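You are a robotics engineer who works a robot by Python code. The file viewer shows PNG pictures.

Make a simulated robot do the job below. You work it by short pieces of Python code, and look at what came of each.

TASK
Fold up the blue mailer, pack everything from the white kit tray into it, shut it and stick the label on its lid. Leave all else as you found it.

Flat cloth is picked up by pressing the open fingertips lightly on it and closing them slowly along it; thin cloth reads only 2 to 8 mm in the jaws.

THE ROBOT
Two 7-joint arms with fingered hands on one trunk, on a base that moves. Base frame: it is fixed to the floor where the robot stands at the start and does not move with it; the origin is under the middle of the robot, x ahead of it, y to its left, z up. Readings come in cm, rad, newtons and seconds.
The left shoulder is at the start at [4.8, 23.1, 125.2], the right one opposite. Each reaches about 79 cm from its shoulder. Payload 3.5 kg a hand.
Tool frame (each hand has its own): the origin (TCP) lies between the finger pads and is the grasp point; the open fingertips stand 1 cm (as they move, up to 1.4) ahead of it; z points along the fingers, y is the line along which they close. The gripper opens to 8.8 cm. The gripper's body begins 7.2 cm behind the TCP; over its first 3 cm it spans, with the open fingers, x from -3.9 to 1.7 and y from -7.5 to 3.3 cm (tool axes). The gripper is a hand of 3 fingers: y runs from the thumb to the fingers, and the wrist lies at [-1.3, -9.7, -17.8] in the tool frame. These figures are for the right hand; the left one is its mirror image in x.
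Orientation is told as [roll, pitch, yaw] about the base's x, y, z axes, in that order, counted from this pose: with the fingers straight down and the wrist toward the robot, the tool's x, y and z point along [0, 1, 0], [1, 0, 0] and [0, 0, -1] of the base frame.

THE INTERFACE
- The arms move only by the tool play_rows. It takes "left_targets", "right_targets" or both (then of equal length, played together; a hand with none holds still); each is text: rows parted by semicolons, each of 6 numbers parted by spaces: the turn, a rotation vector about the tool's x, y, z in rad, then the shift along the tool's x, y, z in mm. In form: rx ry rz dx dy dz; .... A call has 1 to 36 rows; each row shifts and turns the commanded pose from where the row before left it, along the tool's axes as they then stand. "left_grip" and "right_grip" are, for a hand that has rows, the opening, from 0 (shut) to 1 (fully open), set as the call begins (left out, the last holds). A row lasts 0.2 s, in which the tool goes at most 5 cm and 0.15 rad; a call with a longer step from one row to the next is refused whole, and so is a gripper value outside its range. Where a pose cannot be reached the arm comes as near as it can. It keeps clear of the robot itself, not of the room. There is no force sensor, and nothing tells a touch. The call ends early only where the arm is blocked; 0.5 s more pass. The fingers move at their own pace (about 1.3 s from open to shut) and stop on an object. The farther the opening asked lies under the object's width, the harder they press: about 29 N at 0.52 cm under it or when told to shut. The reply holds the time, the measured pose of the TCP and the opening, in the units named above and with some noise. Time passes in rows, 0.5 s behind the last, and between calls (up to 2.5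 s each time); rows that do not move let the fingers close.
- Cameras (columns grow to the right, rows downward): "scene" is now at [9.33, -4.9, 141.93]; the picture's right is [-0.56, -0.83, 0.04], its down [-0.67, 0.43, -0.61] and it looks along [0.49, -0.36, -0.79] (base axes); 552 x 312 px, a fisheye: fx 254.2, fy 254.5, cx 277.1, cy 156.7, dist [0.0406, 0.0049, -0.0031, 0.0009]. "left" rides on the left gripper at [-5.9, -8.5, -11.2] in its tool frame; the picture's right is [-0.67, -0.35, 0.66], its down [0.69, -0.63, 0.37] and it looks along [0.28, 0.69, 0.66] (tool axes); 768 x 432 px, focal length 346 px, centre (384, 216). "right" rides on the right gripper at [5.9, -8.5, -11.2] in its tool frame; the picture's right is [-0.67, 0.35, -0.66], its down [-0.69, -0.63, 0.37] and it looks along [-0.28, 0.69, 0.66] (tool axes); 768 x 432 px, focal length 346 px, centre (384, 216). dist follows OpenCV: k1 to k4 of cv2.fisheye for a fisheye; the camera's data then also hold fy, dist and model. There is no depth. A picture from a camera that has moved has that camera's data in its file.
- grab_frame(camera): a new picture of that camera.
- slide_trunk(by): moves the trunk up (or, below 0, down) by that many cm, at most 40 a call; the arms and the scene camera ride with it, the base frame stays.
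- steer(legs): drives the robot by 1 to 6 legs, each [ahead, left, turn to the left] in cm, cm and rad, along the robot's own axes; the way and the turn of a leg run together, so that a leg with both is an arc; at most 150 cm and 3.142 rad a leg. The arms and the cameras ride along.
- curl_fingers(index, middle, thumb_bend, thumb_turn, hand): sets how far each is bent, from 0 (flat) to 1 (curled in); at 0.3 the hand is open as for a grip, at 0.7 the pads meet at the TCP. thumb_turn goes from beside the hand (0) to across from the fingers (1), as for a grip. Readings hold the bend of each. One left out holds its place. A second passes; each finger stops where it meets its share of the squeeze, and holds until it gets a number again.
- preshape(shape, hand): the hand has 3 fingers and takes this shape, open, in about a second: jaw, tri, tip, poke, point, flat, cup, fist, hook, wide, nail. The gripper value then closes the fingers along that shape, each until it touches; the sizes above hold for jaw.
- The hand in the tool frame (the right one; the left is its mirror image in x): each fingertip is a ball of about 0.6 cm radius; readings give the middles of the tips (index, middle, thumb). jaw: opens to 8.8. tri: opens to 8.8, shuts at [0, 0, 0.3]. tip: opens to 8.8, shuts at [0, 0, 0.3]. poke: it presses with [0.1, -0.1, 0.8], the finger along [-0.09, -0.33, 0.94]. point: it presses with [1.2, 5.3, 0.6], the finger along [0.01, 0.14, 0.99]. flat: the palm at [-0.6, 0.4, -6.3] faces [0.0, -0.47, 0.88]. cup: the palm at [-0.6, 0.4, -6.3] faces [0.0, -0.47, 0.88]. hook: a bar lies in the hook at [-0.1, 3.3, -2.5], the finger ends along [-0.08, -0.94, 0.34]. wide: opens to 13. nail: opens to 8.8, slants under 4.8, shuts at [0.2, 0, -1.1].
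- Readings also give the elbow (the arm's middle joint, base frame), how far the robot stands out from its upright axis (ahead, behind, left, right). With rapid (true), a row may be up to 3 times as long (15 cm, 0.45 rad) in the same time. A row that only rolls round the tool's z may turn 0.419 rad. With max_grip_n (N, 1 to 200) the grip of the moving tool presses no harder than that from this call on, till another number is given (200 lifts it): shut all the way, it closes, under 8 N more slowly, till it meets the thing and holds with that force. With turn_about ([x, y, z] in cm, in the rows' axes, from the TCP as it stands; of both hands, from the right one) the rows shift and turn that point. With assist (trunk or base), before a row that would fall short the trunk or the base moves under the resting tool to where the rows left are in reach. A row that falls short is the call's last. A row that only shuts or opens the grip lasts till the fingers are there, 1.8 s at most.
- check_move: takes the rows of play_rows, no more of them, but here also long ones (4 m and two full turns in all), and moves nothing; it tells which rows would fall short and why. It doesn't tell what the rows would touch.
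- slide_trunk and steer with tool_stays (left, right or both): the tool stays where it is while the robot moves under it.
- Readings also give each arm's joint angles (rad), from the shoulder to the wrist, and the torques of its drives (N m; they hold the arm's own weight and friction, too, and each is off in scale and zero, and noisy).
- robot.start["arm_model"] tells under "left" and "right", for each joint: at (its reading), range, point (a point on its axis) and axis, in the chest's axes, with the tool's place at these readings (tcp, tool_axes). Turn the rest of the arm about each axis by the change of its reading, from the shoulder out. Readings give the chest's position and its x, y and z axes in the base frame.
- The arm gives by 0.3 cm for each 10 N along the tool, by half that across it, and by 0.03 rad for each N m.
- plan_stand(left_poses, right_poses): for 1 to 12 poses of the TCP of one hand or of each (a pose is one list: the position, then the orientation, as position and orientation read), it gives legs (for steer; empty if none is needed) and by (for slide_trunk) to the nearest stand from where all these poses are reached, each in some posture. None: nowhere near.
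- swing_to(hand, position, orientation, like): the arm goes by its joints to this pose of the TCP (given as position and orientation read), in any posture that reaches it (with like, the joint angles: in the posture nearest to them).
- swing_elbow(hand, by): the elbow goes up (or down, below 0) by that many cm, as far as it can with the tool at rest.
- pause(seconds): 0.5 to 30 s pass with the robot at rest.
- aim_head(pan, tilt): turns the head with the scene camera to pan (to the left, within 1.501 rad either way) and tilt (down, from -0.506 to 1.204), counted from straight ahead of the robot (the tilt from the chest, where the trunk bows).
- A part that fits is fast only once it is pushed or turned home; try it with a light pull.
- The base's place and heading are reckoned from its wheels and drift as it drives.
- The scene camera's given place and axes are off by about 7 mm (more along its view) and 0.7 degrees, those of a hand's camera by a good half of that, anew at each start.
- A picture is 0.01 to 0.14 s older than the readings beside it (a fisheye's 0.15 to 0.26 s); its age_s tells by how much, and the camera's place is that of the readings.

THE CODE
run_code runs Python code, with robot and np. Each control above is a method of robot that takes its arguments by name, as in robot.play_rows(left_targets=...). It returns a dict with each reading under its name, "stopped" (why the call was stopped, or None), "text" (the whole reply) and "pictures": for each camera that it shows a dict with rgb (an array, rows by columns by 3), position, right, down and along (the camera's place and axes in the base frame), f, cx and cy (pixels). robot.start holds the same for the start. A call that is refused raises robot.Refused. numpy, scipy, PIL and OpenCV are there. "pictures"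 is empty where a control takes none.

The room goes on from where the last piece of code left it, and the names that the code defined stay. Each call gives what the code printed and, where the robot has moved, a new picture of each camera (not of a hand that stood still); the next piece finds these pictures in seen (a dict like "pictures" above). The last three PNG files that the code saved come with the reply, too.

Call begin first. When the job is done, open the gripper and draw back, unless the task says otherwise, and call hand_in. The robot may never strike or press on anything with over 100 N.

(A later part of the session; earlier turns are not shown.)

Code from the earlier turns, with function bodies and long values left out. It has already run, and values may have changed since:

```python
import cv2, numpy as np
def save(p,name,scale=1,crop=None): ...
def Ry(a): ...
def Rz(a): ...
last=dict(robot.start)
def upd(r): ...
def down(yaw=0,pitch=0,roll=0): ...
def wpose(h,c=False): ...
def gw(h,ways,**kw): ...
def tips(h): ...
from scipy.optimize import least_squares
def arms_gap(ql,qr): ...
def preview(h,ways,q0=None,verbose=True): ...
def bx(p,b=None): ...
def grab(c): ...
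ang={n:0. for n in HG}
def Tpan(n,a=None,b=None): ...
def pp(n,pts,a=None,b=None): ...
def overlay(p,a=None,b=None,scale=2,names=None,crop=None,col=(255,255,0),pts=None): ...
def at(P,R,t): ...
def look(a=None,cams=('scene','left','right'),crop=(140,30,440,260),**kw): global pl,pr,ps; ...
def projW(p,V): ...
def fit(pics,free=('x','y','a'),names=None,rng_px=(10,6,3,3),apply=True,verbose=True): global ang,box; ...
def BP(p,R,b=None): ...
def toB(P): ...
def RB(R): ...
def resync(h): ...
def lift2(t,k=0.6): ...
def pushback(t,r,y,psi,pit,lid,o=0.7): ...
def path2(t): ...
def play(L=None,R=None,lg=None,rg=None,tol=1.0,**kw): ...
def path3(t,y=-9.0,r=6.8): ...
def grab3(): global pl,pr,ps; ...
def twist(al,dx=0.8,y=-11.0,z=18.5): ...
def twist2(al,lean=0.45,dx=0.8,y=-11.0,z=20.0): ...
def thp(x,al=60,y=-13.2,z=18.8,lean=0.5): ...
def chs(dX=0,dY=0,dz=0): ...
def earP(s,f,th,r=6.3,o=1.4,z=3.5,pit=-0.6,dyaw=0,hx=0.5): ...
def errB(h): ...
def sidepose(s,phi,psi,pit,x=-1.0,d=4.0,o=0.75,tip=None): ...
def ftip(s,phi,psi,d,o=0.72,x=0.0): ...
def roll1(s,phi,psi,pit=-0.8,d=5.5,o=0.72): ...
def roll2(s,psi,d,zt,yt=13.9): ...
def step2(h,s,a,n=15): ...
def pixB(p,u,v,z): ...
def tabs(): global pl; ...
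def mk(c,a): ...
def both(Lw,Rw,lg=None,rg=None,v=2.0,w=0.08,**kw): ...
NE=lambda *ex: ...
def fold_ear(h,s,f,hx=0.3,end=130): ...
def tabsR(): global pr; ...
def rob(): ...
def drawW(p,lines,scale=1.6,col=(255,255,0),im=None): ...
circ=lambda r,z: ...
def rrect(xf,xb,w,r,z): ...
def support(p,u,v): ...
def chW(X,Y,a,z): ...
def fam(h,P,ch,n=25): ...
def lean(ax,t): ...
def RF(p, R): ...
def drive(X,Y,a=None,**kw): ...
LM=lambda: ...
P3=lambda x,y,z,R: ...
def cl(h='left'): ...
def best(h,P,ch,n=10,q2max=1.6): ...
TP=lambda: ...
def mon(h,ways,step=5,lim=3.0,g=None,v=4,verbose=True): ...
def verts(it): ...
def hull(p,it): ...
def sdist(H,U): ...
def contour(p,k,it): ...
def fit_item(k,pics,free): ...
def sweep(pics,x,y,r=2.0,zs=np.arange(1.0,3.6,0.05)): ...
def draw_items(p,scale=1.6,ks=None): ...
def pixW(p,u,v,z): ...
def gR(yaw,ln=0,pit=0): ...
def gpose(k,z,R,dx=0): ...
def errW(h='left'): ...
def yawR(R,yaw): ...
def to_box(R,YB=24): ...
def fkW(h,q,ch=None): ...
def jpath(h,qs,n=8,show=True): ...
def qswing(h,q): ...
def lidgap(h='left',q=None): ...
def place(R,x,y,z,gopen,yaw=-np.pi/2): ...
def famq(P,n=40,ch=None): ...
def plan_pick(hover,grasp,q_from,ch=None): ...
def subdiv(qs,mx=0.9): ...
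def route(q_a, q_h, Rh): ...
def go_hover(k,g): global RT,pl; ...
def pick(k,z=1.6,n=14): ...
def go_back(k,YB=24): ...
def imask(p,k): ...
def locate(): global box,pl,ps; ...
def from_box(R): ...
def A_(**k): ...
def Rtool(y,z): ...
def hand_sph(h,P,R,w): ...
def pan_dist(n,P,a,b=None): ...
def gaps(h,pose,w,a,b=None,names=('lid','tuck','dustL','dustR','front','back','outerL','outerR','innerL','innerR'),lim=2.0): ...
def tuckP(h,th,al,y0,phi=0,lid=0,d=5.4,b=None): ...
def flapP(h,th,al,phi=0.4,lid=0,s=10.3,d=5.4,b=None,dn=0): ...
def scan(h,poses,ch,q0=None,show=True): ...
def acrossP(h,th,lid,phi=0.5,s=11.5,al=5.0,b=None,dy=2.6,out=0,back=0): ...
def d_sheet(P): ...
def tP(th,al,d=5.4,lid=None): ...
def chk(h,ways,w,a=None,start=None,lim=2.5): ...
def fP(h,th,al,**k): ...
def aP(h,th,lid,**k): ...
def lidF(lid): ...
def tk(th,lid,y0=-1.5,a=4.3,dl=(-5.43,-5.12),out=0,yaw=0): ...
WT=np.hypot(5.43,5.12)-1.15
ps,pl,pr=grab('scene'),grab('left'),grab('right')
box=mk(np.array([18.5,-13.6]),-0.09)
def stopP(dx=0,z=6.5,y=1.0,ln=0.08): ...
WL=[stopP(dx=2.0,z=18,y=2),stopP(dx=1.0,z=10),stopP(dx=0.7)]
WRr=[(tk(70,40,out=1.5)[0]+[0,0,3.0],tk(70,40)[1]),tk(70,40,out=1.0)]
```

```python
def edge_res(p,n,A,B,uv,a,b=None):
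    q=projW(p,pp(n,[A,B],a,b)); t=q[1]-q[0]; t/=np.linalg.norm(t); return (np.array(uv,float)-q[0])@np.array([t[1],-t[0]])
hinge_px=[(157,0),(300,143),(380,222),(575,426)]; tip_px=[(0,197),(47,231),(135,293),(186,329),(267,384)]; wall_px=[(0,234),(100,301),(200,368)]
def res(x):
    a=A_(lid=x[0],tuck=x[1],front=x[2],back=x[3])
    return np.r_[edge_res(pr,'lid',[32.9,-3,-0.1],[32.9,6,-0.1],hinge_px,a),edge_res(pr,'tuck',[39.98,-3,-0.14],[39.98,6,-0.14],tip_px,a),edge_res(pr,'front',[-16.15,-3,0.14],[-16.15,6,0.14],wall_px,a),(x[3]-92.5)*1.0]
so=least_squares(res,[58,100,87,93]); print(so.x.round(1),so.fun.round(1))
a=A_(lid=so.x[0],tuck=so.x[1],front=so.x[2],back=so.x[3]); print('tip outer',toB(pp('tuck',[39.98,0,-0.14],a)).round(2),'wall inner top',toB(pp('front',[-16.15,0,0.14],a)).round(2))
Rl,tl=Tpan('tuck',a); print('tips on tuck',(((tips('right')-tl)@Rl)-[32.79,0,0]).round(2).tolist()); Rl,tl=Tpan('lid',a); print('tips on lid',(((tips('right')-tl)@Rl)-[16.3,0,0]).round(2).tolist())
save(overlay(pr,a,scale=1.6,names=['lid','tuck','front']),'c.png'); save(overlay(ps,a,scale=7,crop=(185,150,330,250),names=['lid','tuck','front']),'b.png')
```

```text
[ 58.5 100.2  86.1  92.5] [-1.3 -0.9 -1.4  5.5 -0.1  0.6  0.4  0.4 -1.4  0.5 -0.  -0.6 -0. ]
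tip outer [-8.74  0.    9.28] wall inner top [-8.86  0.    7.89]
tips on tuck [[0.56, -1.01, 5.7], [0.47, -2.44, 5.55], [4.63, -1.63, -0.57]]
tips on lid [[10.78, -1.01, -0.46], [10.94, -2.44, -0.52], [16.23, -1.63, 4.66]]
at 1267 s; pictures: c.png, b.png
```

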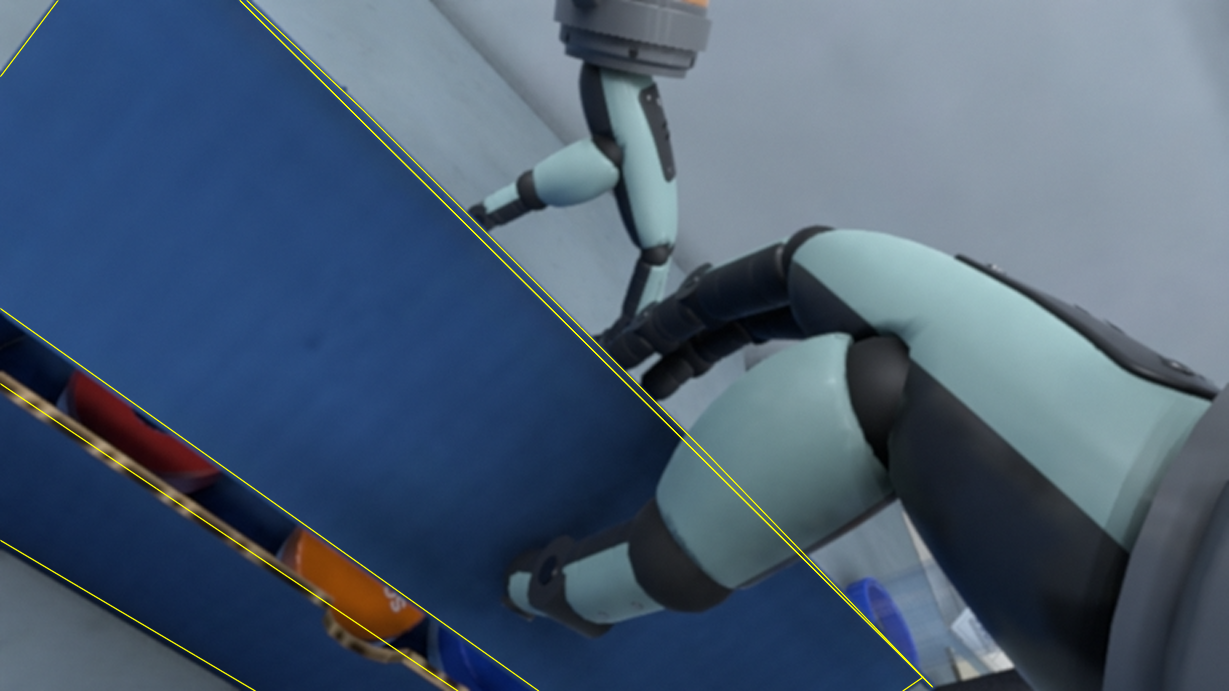

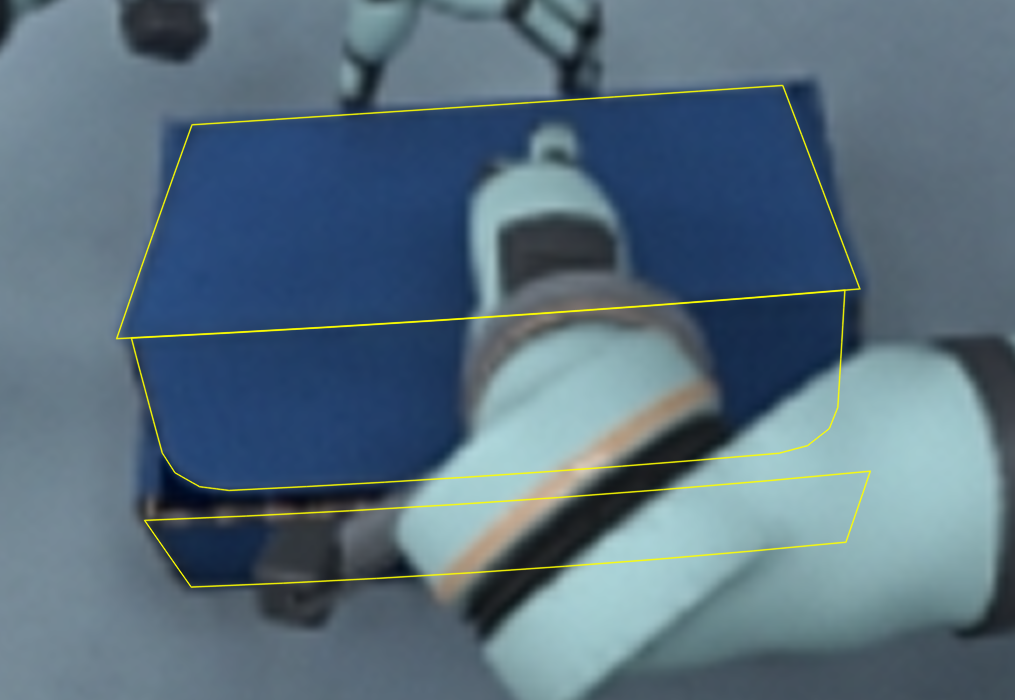

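```python
gw('right',[tk(114,59.3),tk(118,59.6),tk(122,60)],v=0.4); print(errB('right').round(2),last['right_gripper_width'],errB('left').round(2))
ps,pr=grab('scene'),grab('right'); a=A_(lid=59,tuck=108,front=86.1,back=92.5)
save(overlay(pr,a,scale=1.6,names=['lid','tuck','front']),'c.png'); save(overlay(ps,a,scale=7,crop=(185,150,330,250),names=['lid','tuck','front']),'b.png')
```

```text
[-0.67  0.01  0.14] 6.02 [-0.47 -0.08  0.09]
at 1268 s; pictures: scene, right, c.png, b.png
```

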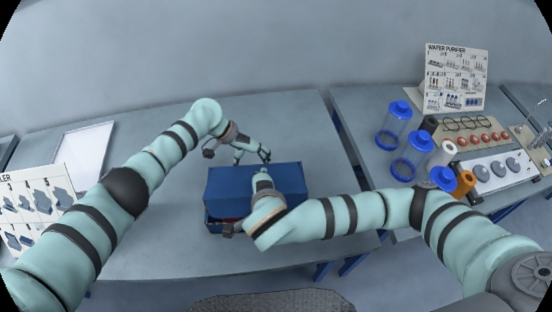

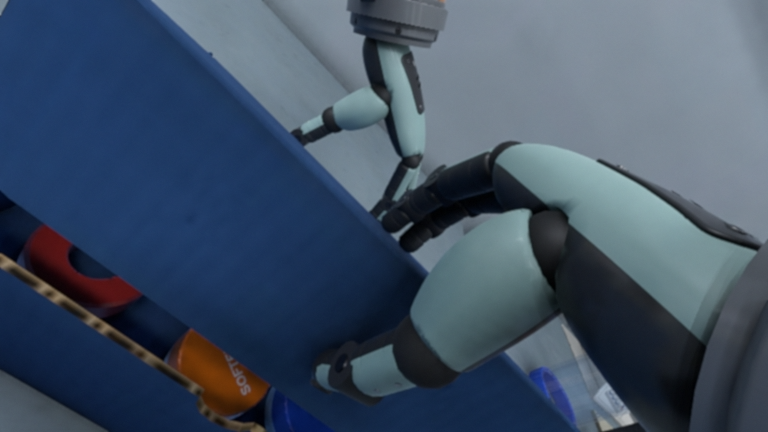

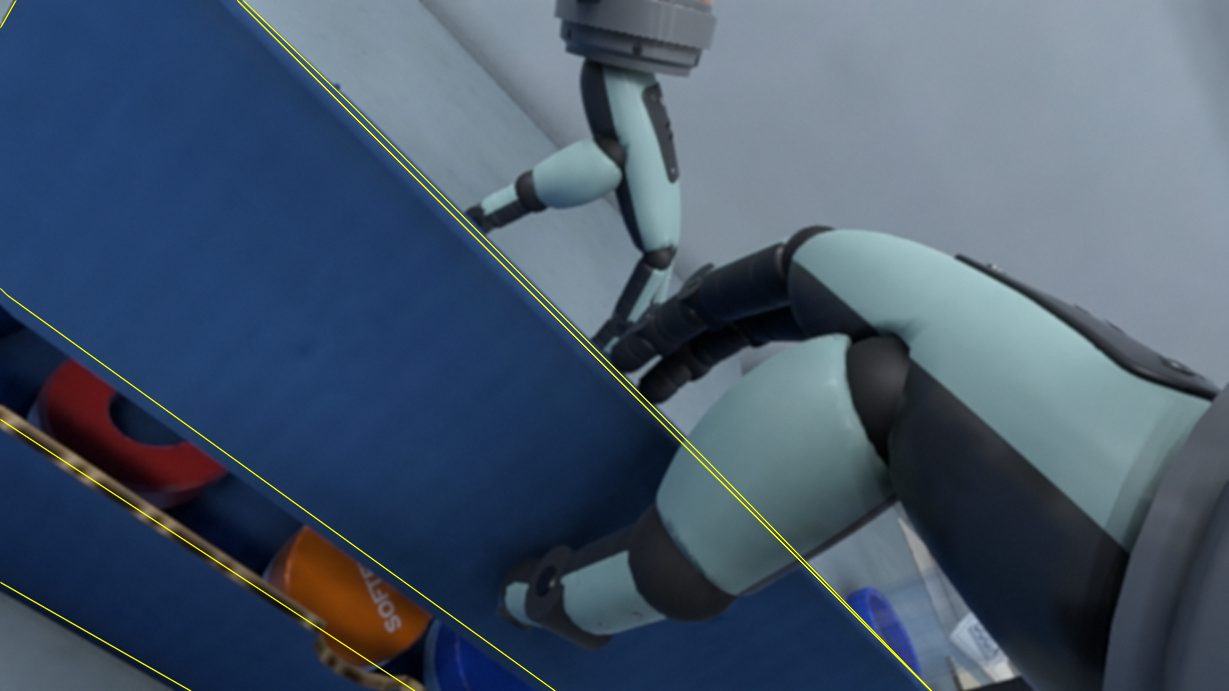

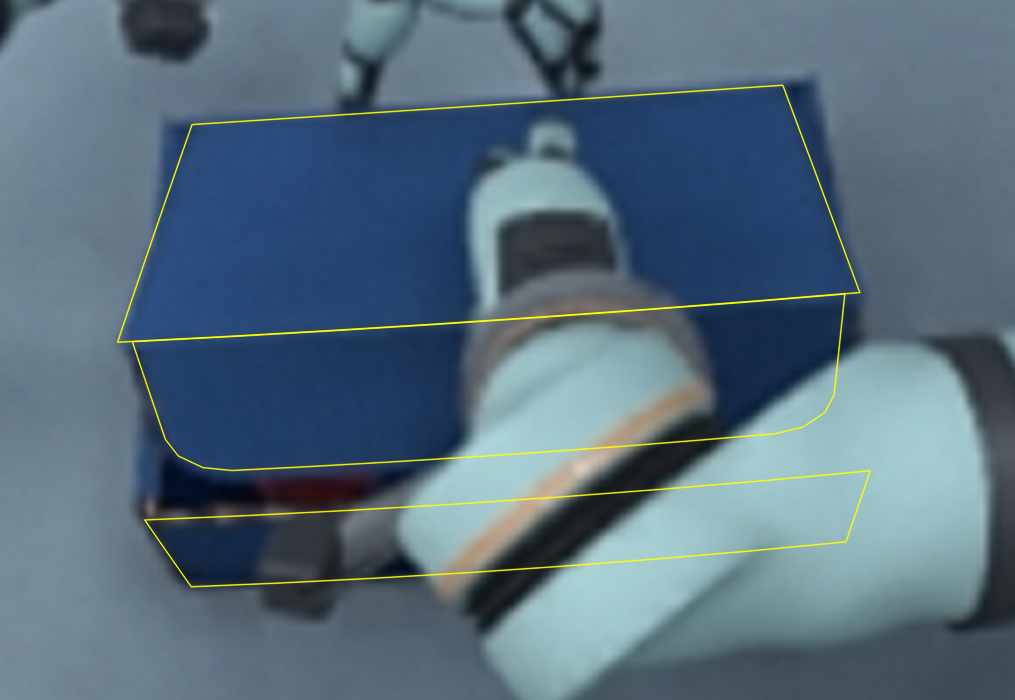

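```python
gw('right',[tk(122,l) for l in(62,64,66,68,69.5)],v=0.5); print(errB('right').round(2),last['right_gripper_width'],errB('left').round(2))
print(np.round([toB(t) for t in tips('right')],2).tolist())
ps,pr=grab('scene'),grab('right'); a=A_(lid=68.5,tuck=106.5,front=86.1,back=92.5)
save(overlay(pr,a,scale=1.6,names=['lid','tuck','front']),'c.png'); save(overlay(ps,a,scale=7,crop=(185,150,330,250),names=['lid']),'b.png')
```

```text
[-0.63 -0.09  0.37] 5.97 [-0.45 -0.09  0.09]
[[-1.39, -1.15, 12.15], [-1.32, -2.49, 12.06], [-8.09, -1.67, 8.97]]
at 1270 s; pictures: scene, right, c.png, b.png
```

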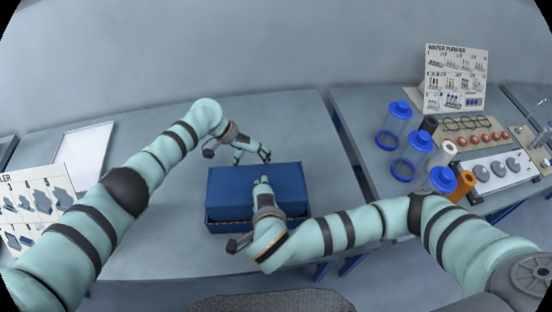

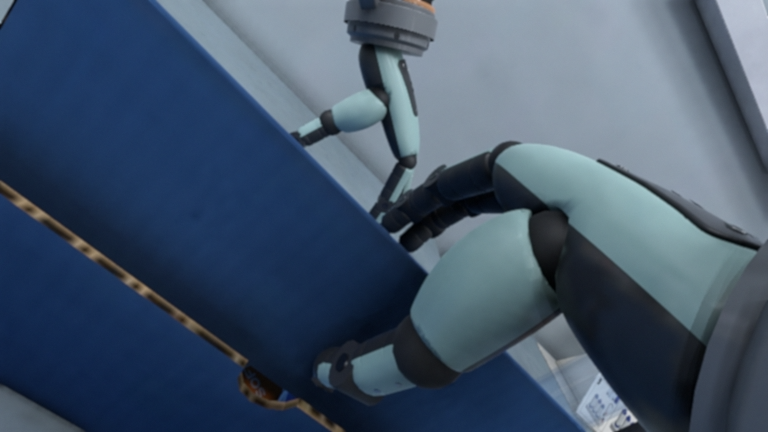

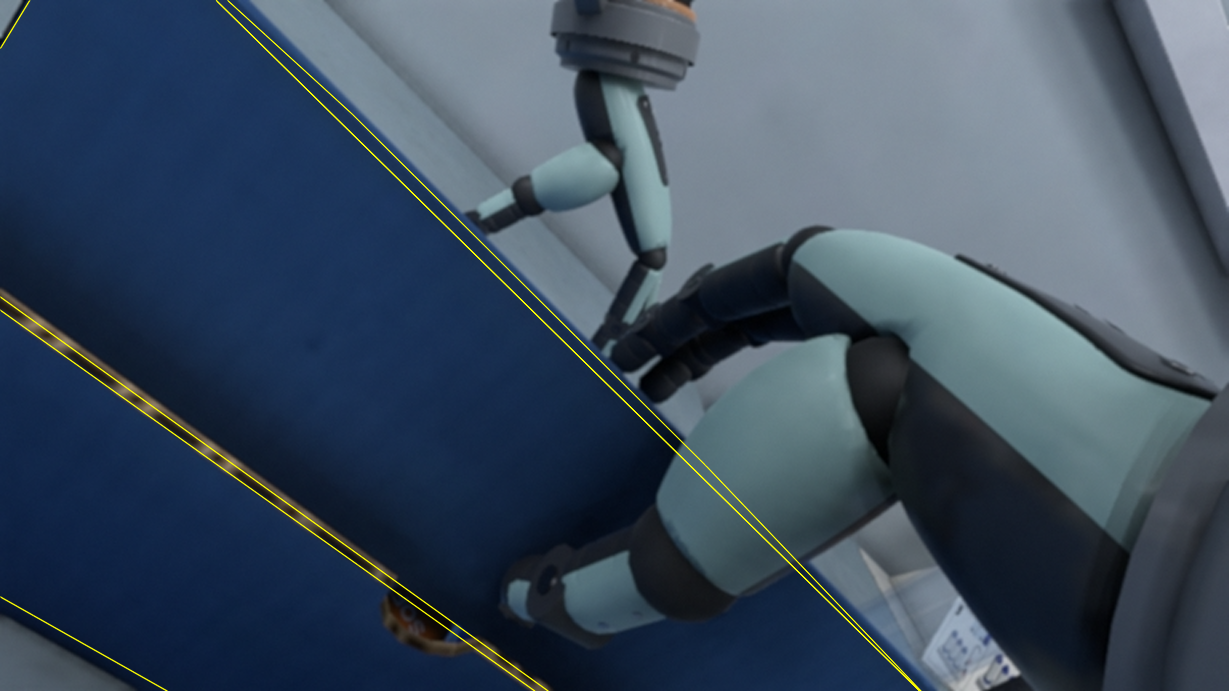

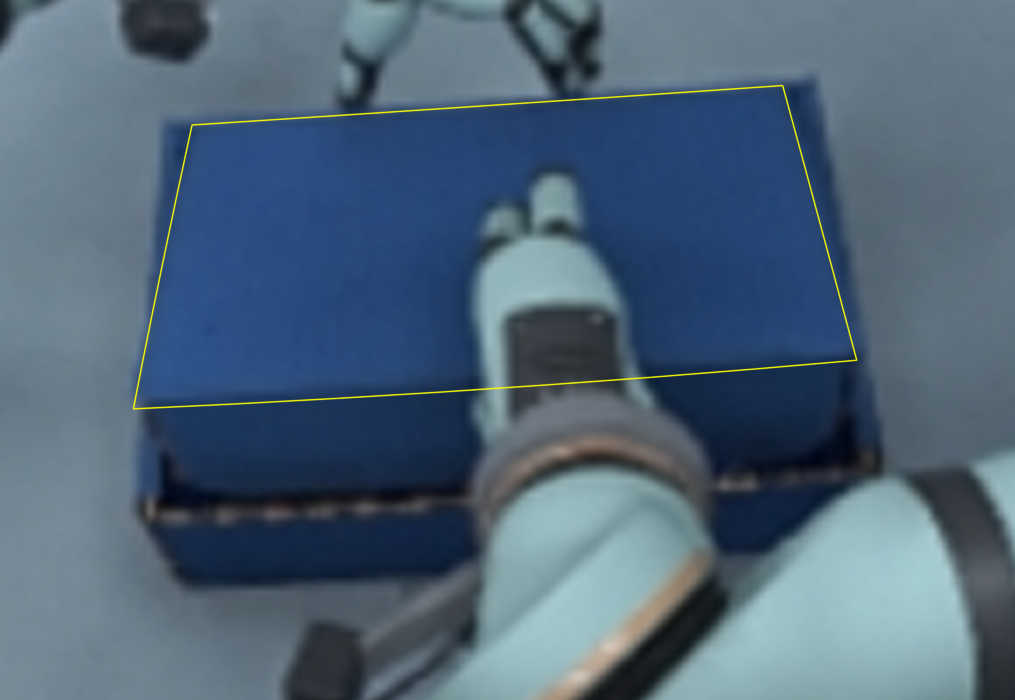

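```python
def pressP(eps,pit,w,s=10.1,y0=-1.7,d=0.45):
    e=np.radians(eps); F=np.array([8.1-s*np.cos(e)+d*np.sin(e),y0,8.04+s*np.sin(e)+d*np.cos(e)])
    return at(bx(F),RB(down(0,-np.radians(pit))),[-0.2,w/2+0.55,0.35])
p,R=wpose('right',True); print('cmd tips',toB(p+R@np.array([-0.2,6.1/2+0.55,0.35])).round(2),'pitch',np.degrees(np.arcsin((Rz(-box['a'])@R)[0,2])).round(1))
print(toB(pressP(18,25,6.1)[0]).round(2),toB(p).round(2), np.degrees(np.arcsin((Rz(-box['a'])@pressP(18,25,6.1)[1])[0,2])).round(1))
W1=[pressP(17.5,21,6.1,s=9.7),pressP(16.5,15,6.1,s=9.8),pressP(15.5,9,6.1,s=9.9)]
W2=[pressP(14,3,6.8,s=10),pressP(12.5,-3,7.5),pressP(11,-9,7.5)]
W3=[pressP(e,-10,7.5) for e in (8,5,2,0)]
preview('right',W1+W2+W3)
for e,pit,w,s in((15.5,9,6.1,9.9),(11,-9,7.5,10.1),(0,-10,7.5,10.1)): print(gaps('right',pressP(e,pit,w,s),w,A_(lid=87.5-e,back=92.5,tuck=97)))
```

```text
cmd tips [-0.72 -1.7  11.74] pitch 25.8
[-4.78 -1.5  10.38] [-4.11 -1.5  10.48] 25.0
right preview {'sheet': 38.8, 'table': 14.0, 'jars': 9.4, 'wall': 53.7} gap 8.4 ikerr 0.0 margin 0.52 q [ 0.82  0.43 -1.15  1.89  1.08 -2.01  2.09]
{'lid': (-0.3, 0), 'tuck': (-0.4, 24), 'front': (1.5, 24)}
{'lid': (-0.2, 0), 'tuck': (1.5, 24)}
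{'lid': (-0.2, 0), 'front': (2.0, 24)}
at 1270 s; pictures: none, as the robot has not moved
```

```python
gw('right',W1,v=0.8,w=0.07); print(errB('right').round(2),np.round([toB(t) for t in tips('right')],2).tolist())
gw('right',W2,v=0.8,w=0.05,g=0.86); print(errB('right').round(2),last['right_gripper_width'],np.round([toB(t) for t in tips('right')],2).tolist())
ps,pr=grab('scene'),grab('right'); a=A_(lid=75,tuck=97,front=86.1,back=92.5)
save(overlay(pr,a,scale=1.6,names=['lid','tuck','front']),'c.png'); save(overlay(ps,a,scale=7,crop=(185,150,330,250),names=['lid']),'b.png')
```

```text
[-0.55 -0.07  0.3 ] [[-1.81, -1.09, 11.53], [-1.56, -2.46, 11.48], [-9.14, -1.68, 10.22]]
[-0.39 -0.06  0.15] 7.36 [[-2.08, -1.0, 10.56], [-2.11, -2.48, 10.59], [-10.64, -1.56, 11.94]]
at 1274 s; pictures: scene, right, c.png, b.png
```

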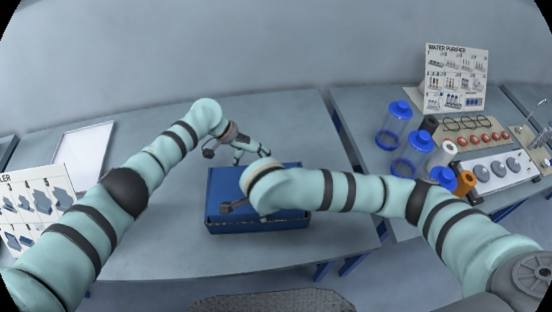

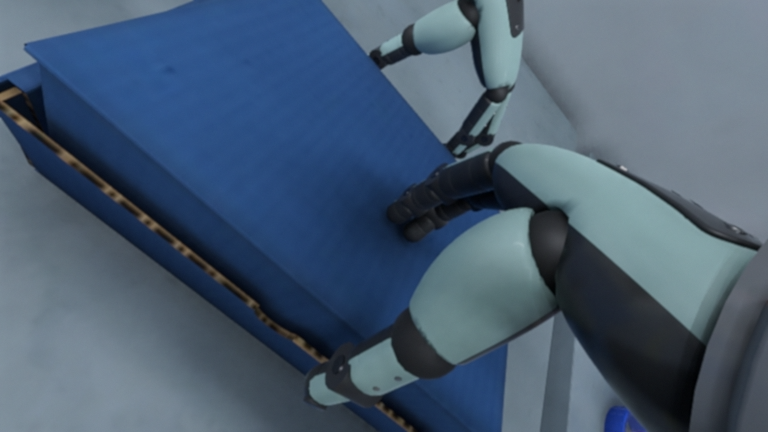

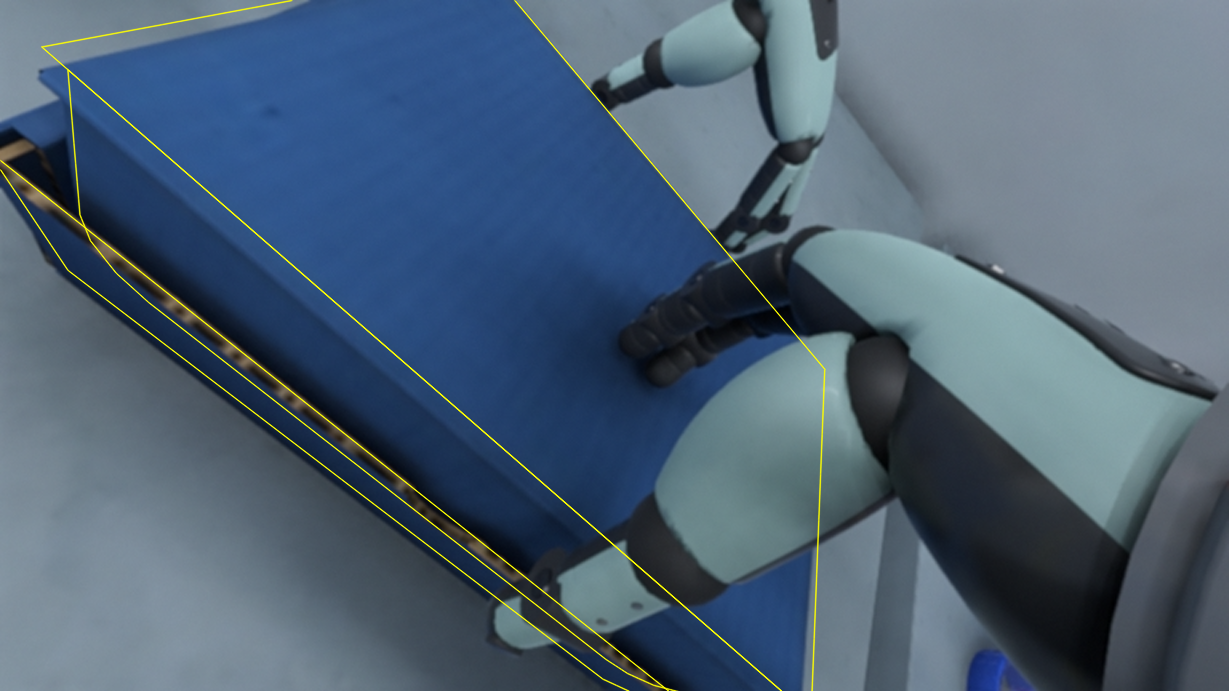

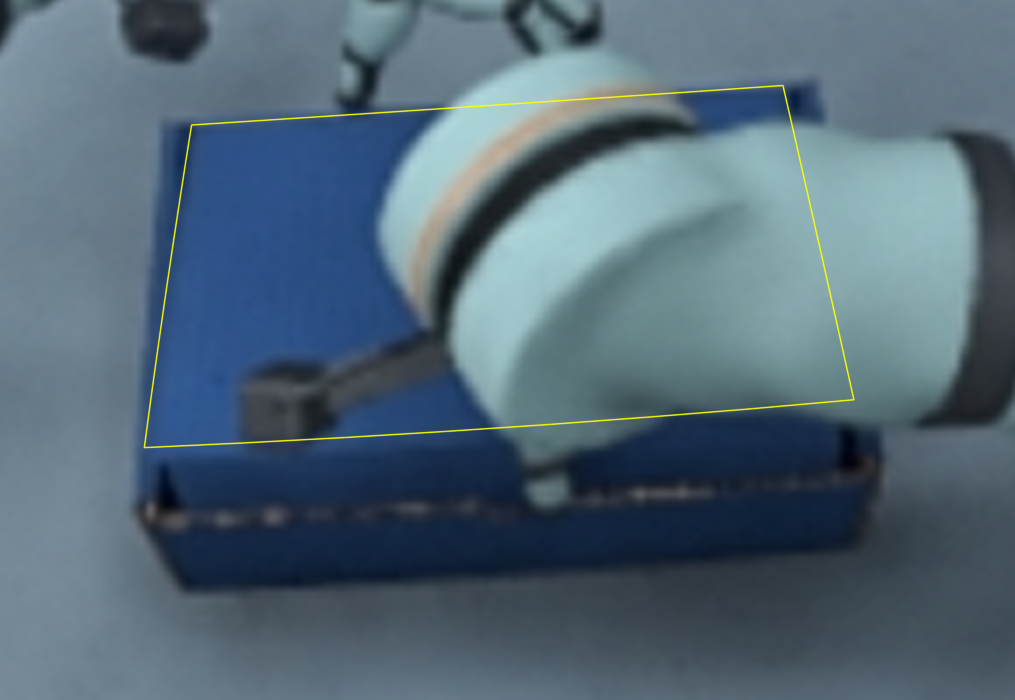

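```python
for e in (8,5.5,3,1,0,-1,-2,-3):
    gw('right',[pressP(e,-10,7.5)],v=0.4); er=errB('right'); print(e,er.round(2),np.round([toB(t)[2] for t in tips('right')],2).tolist())
    if er[2]>0.55: break
ps,pr=grab('scene'),grab('right'); a=A_(lid=87.5,tuck=90,front=86.1,back=92.5)
save(overlay(pr,a,scale=1.6,names=['lid','front']),'c.png'); save(overlay(ps,a,scale=7,crop=(185,150,330,250),names=[]),'b.png')
```

```text
8 [-0.39 -0.02  0.23] [10.12, 10.2, 11.64]
5.5 [-0.44 -0.02  0.28] [9.74, 9.81, 11.27]
3 [-0.39 -0.04  0.28] [9.3, 9.34, 10.83]
1 [-0.4  -0.16  0.18] [8.85, 8.89, 10.38]
0 [-0.33  0.02  0.16] [8.65, 8.7, 10.17]
-1 [-0.43 -0.02  0.17] [8.49, 8.57, 10.01]
-2 [-0.34 -0.13  0.18] [8.33, 8.41, 9.83]
-3 [-0.3  -0.13  0.32] [8.3, 8.38, 9.78]
at 1279 s; pictures: scene, right, c.png, b.png
```

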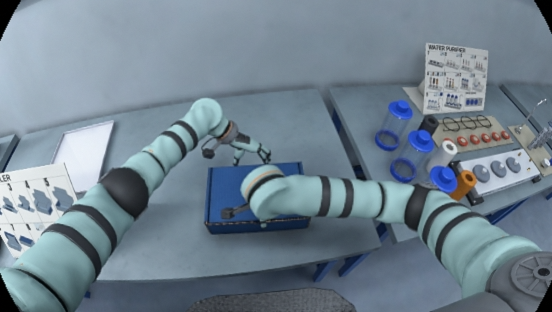

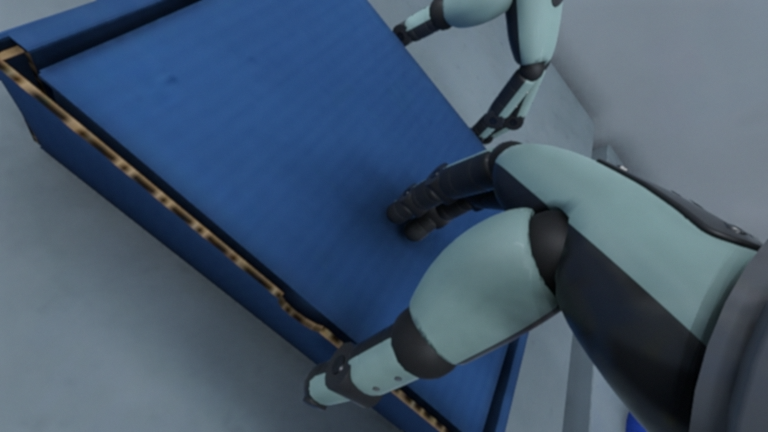

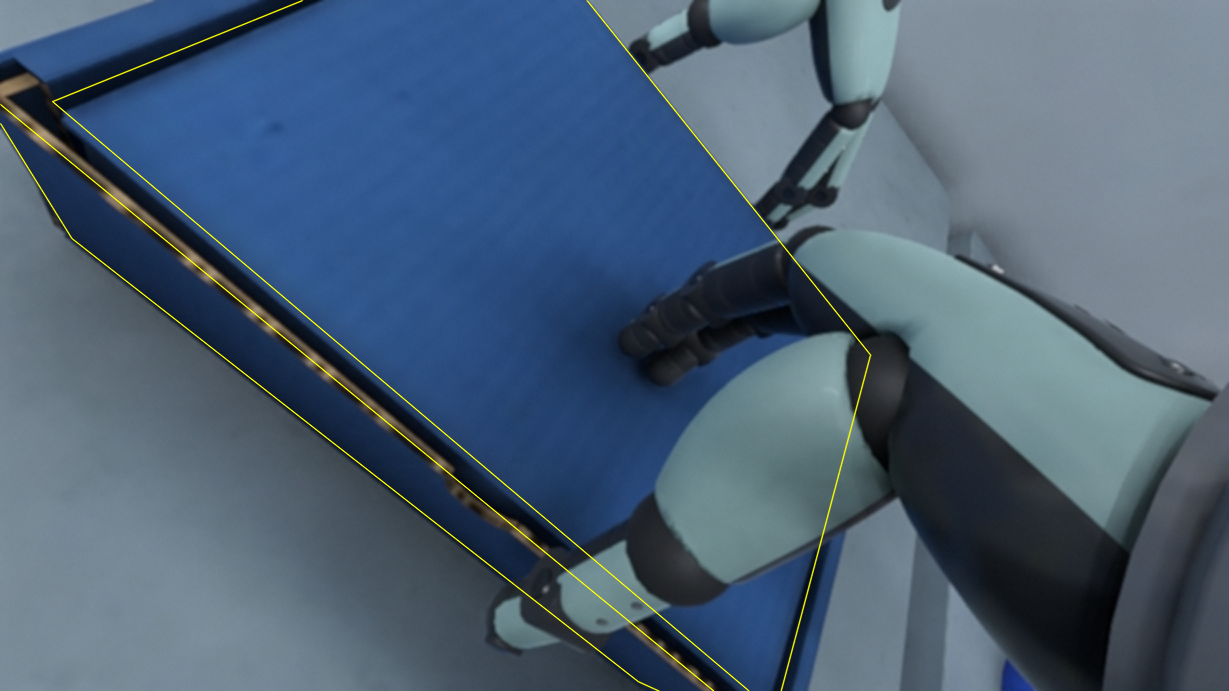

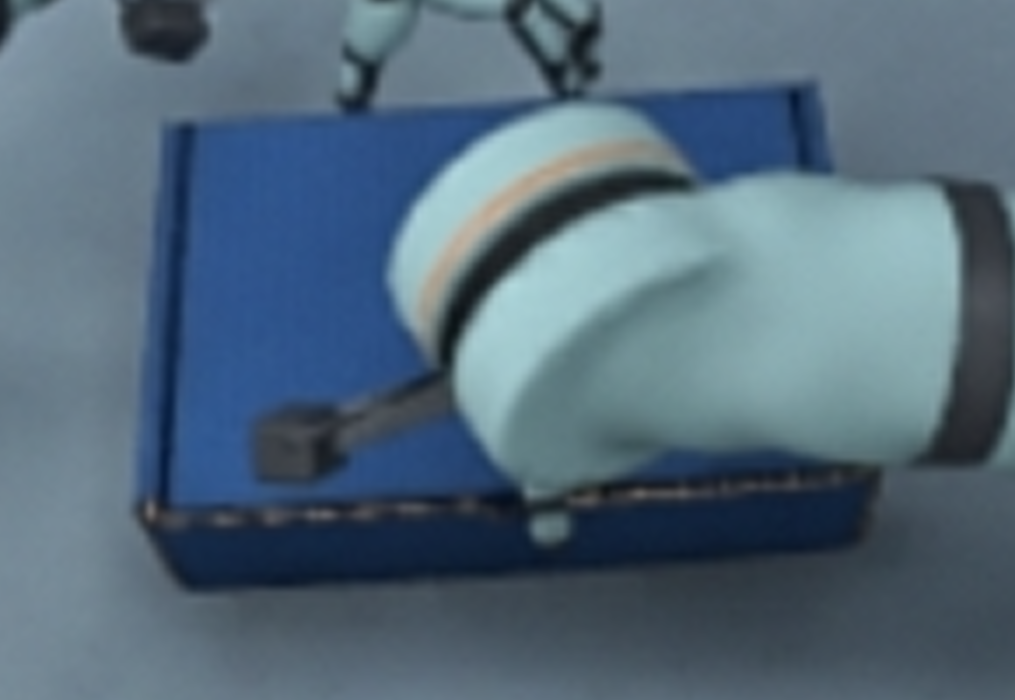

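```python
upd(robot.pause(seconds=1.5))
ims=[]
for e in (0,3,7,12):
    gw('right',[pressP(e,-10,7.5)],v=0.4); pr=grab('right'); ims.append(overlay(pr,a,scale=1,names=['lid']))
save(np.vstack([np.hstack(ims[:2]),np.hstack(ims[2:])]),'c.png')
```

```text
at 1284 s; pictures: scene, right, c.png
```

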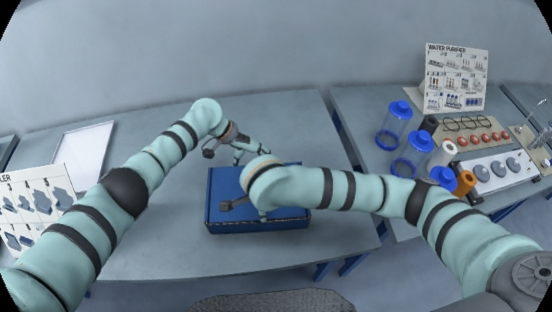

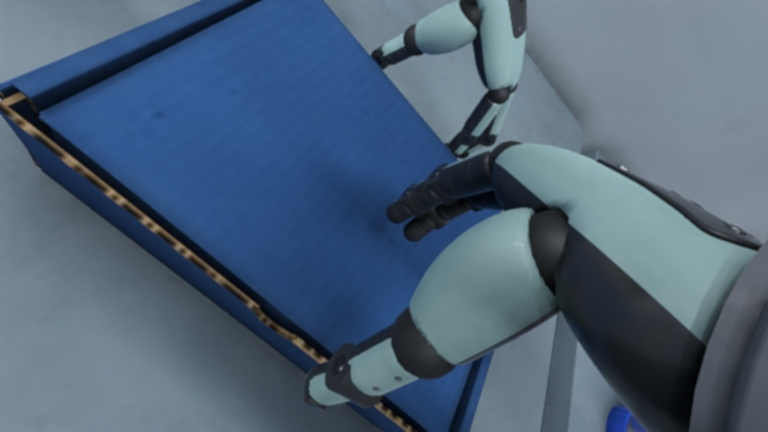

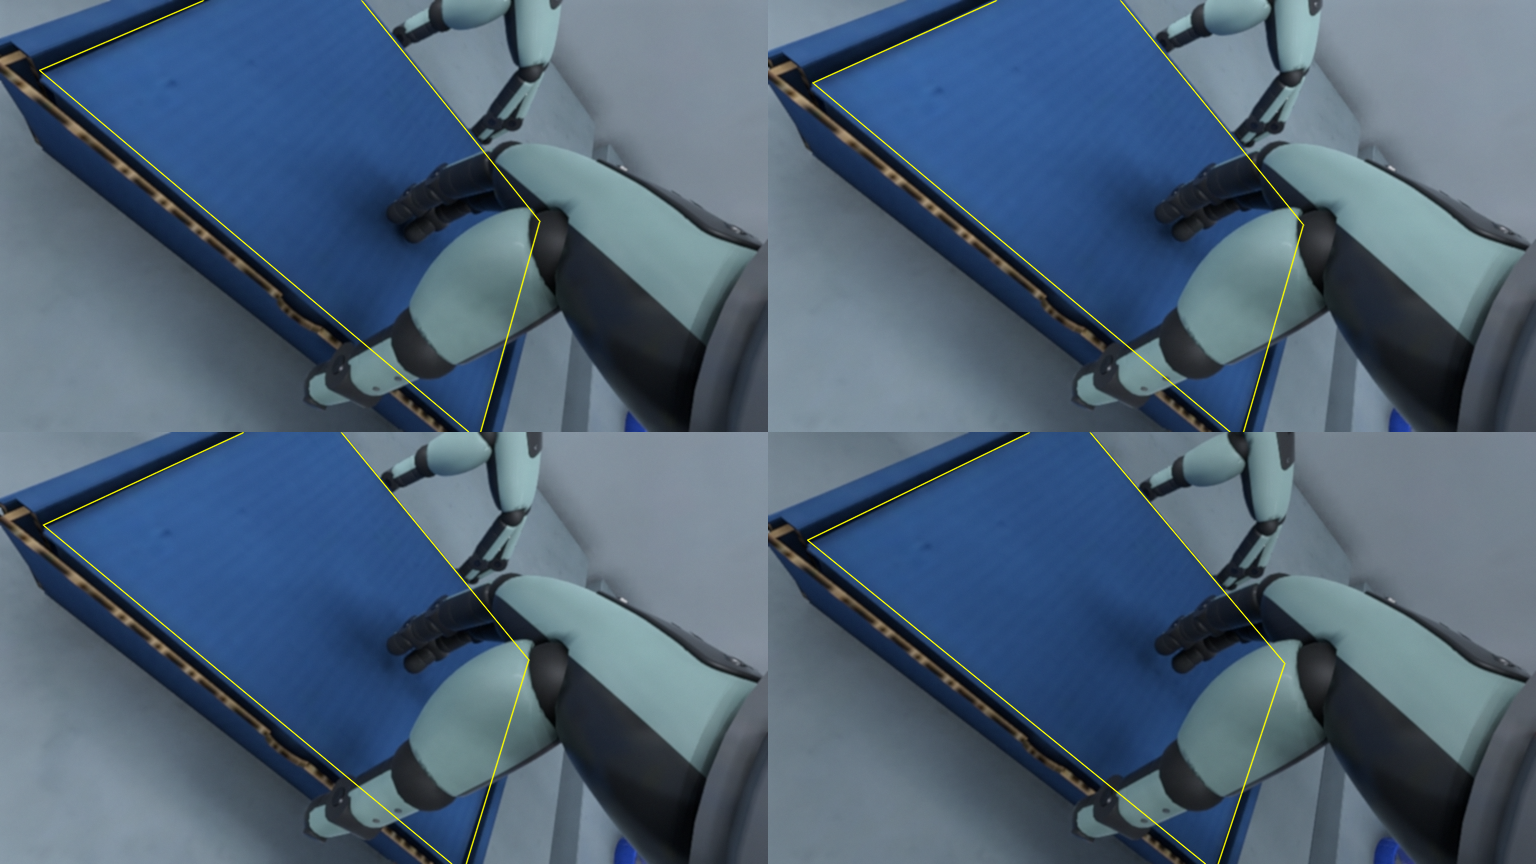

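```python
def thumbP(x,z,y=-4.5,pit=20,w=7.4): return at(bx([x,y,z]),RB(down(0,-np.radians(pit))),[0,-w/2-0.6,0.2])
W=[thumbP(-11.2,11.5,pit=5),thumbP(-11.2,9,pit=18),thumbP(-10.8,6.9,pit=22)]
ang.update(lid=88,back=92.5,tuck=90,front=85.7,dustL=88,dustR=88)
chk('right',W,7.4); gw('right',W,v=1.5,w=0.1)
for x in (-10.0,-9.6,-9.2,-8.85,-8.6):
    gw('right',[thumbP(x,6.9,pit=22)],v=0.3); er=errB('right'); print(x,er.round(2),np.round(toB(tips('right')[2]),2),errB('left').round(2))
    if er[0]<-0.75: break
A=grab('right')['rgb']; upd(robot.pause(seconds=1.0))
gw('right',[thumbP(-10.5,6.9,pit=22)],v=0.4); gw('right',[thumbP(-11.2,9,pit=18),thumbP(-11.2,13,pit=5)],v=1.5,w=0.1)
save(np.vstack([A,grab('right')['rgb']]),'c.png')
```

```text
right gaps {'lid': (1.3, 0, '7/8'), 'front': (1.0, 24, '7/8'), 'tuck': (1.7, 24, '7/8')}
-10.0 [-0.49 -0.15  0.08] [-10.5   -4.63   6.89] [-0.45 -0.11  0.07]
-9.6 [-0.53  0.    0.04] [-10.14  -4.48   6.85] [-0.45 -0.11  0.07]
-9.2 [-0.44 -0.02  0.2 ] [-9.79 -4.51  7.08] [-0.45 -0.11  0.07]
-8.85 [-0.52  0.02  0.09] [-9.71 -4.44  6.9 ] [-0.46 -0.11  0.08]
-8.6 [-0.37 -0.04  0.08] [-9.14 -4.45  6.96] [-0.44 -0.11  0.08]
at 1294 s; pictures: scene, right, c.png
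```

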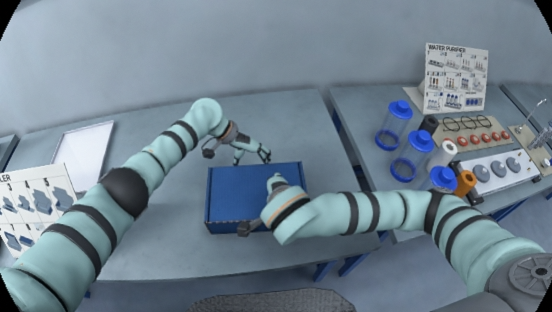

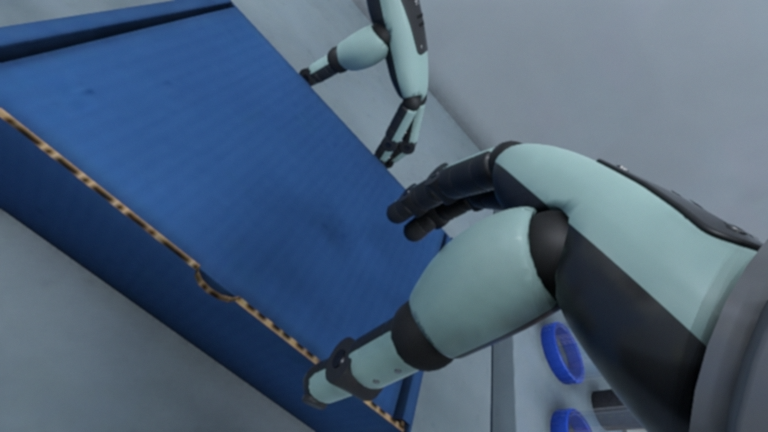

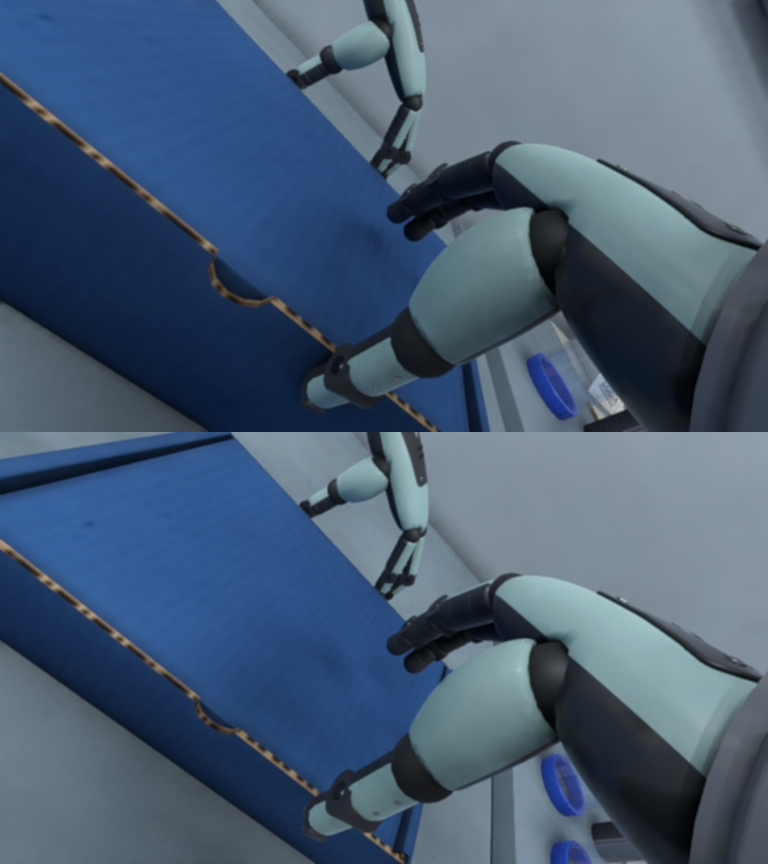

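```python
gw('left',[stopP(dx=0.9)],v=0.5); mon('left',[stopP(dx=1.0,z=11),stopP(dx=-1,z=20,y=5)],step=9,v=2.5)
mon('right',[BP([-7,-12,22],down(0,-0.1))],step=12,v=3)
mon('left',[BP([2,12,22],down(-0.9,0))],step=12,v=3)
ang.update(front=89.5,back=91,lid=89.5,tuck=90)
ps,pl,pr=grab('scene'),grab('left'),grab('right')
fit([pl,pr,ps],free=('x','y','a'),rng_px=(8,5,3,3))
look(crop=(160,110,360,270),names=['lid','front','outerL','outerR'])
```

```text
min sheet 14.6  clr {'sheet': 14.6, 'table': 25.2, 'jars': 44.0, 'wall': 35.5} elbow [ 8. 18. 35.] q [ 1.09  0.49 -0.76  1.16  2.04 -1.61 -0.38]
  min sheet 51.5  clr {'sheet': 51.5, 'table': 24.7, 'jars': 8.0, 'wall': 58.3} elbow [ -6. -52.  30.] q [ 0.75  0.76 -0.93  2.46  1.22 -2.36  2.25]
  min sheet 12.9  clr {'sheet': 14.3, 'table': 27.2, 'jars': 52.0, 'wall': 47.0} elbow [ 2. 31. 35.] q [ 0.84  0.9  -0.75  1.94  1.53 -1.34  0.49]
fit [ 18.4  -13.74] -0.0834 {} n 700 med 0.8
at 1301 s; pictures: scene, right, left, a.png, b.png, c.png
```

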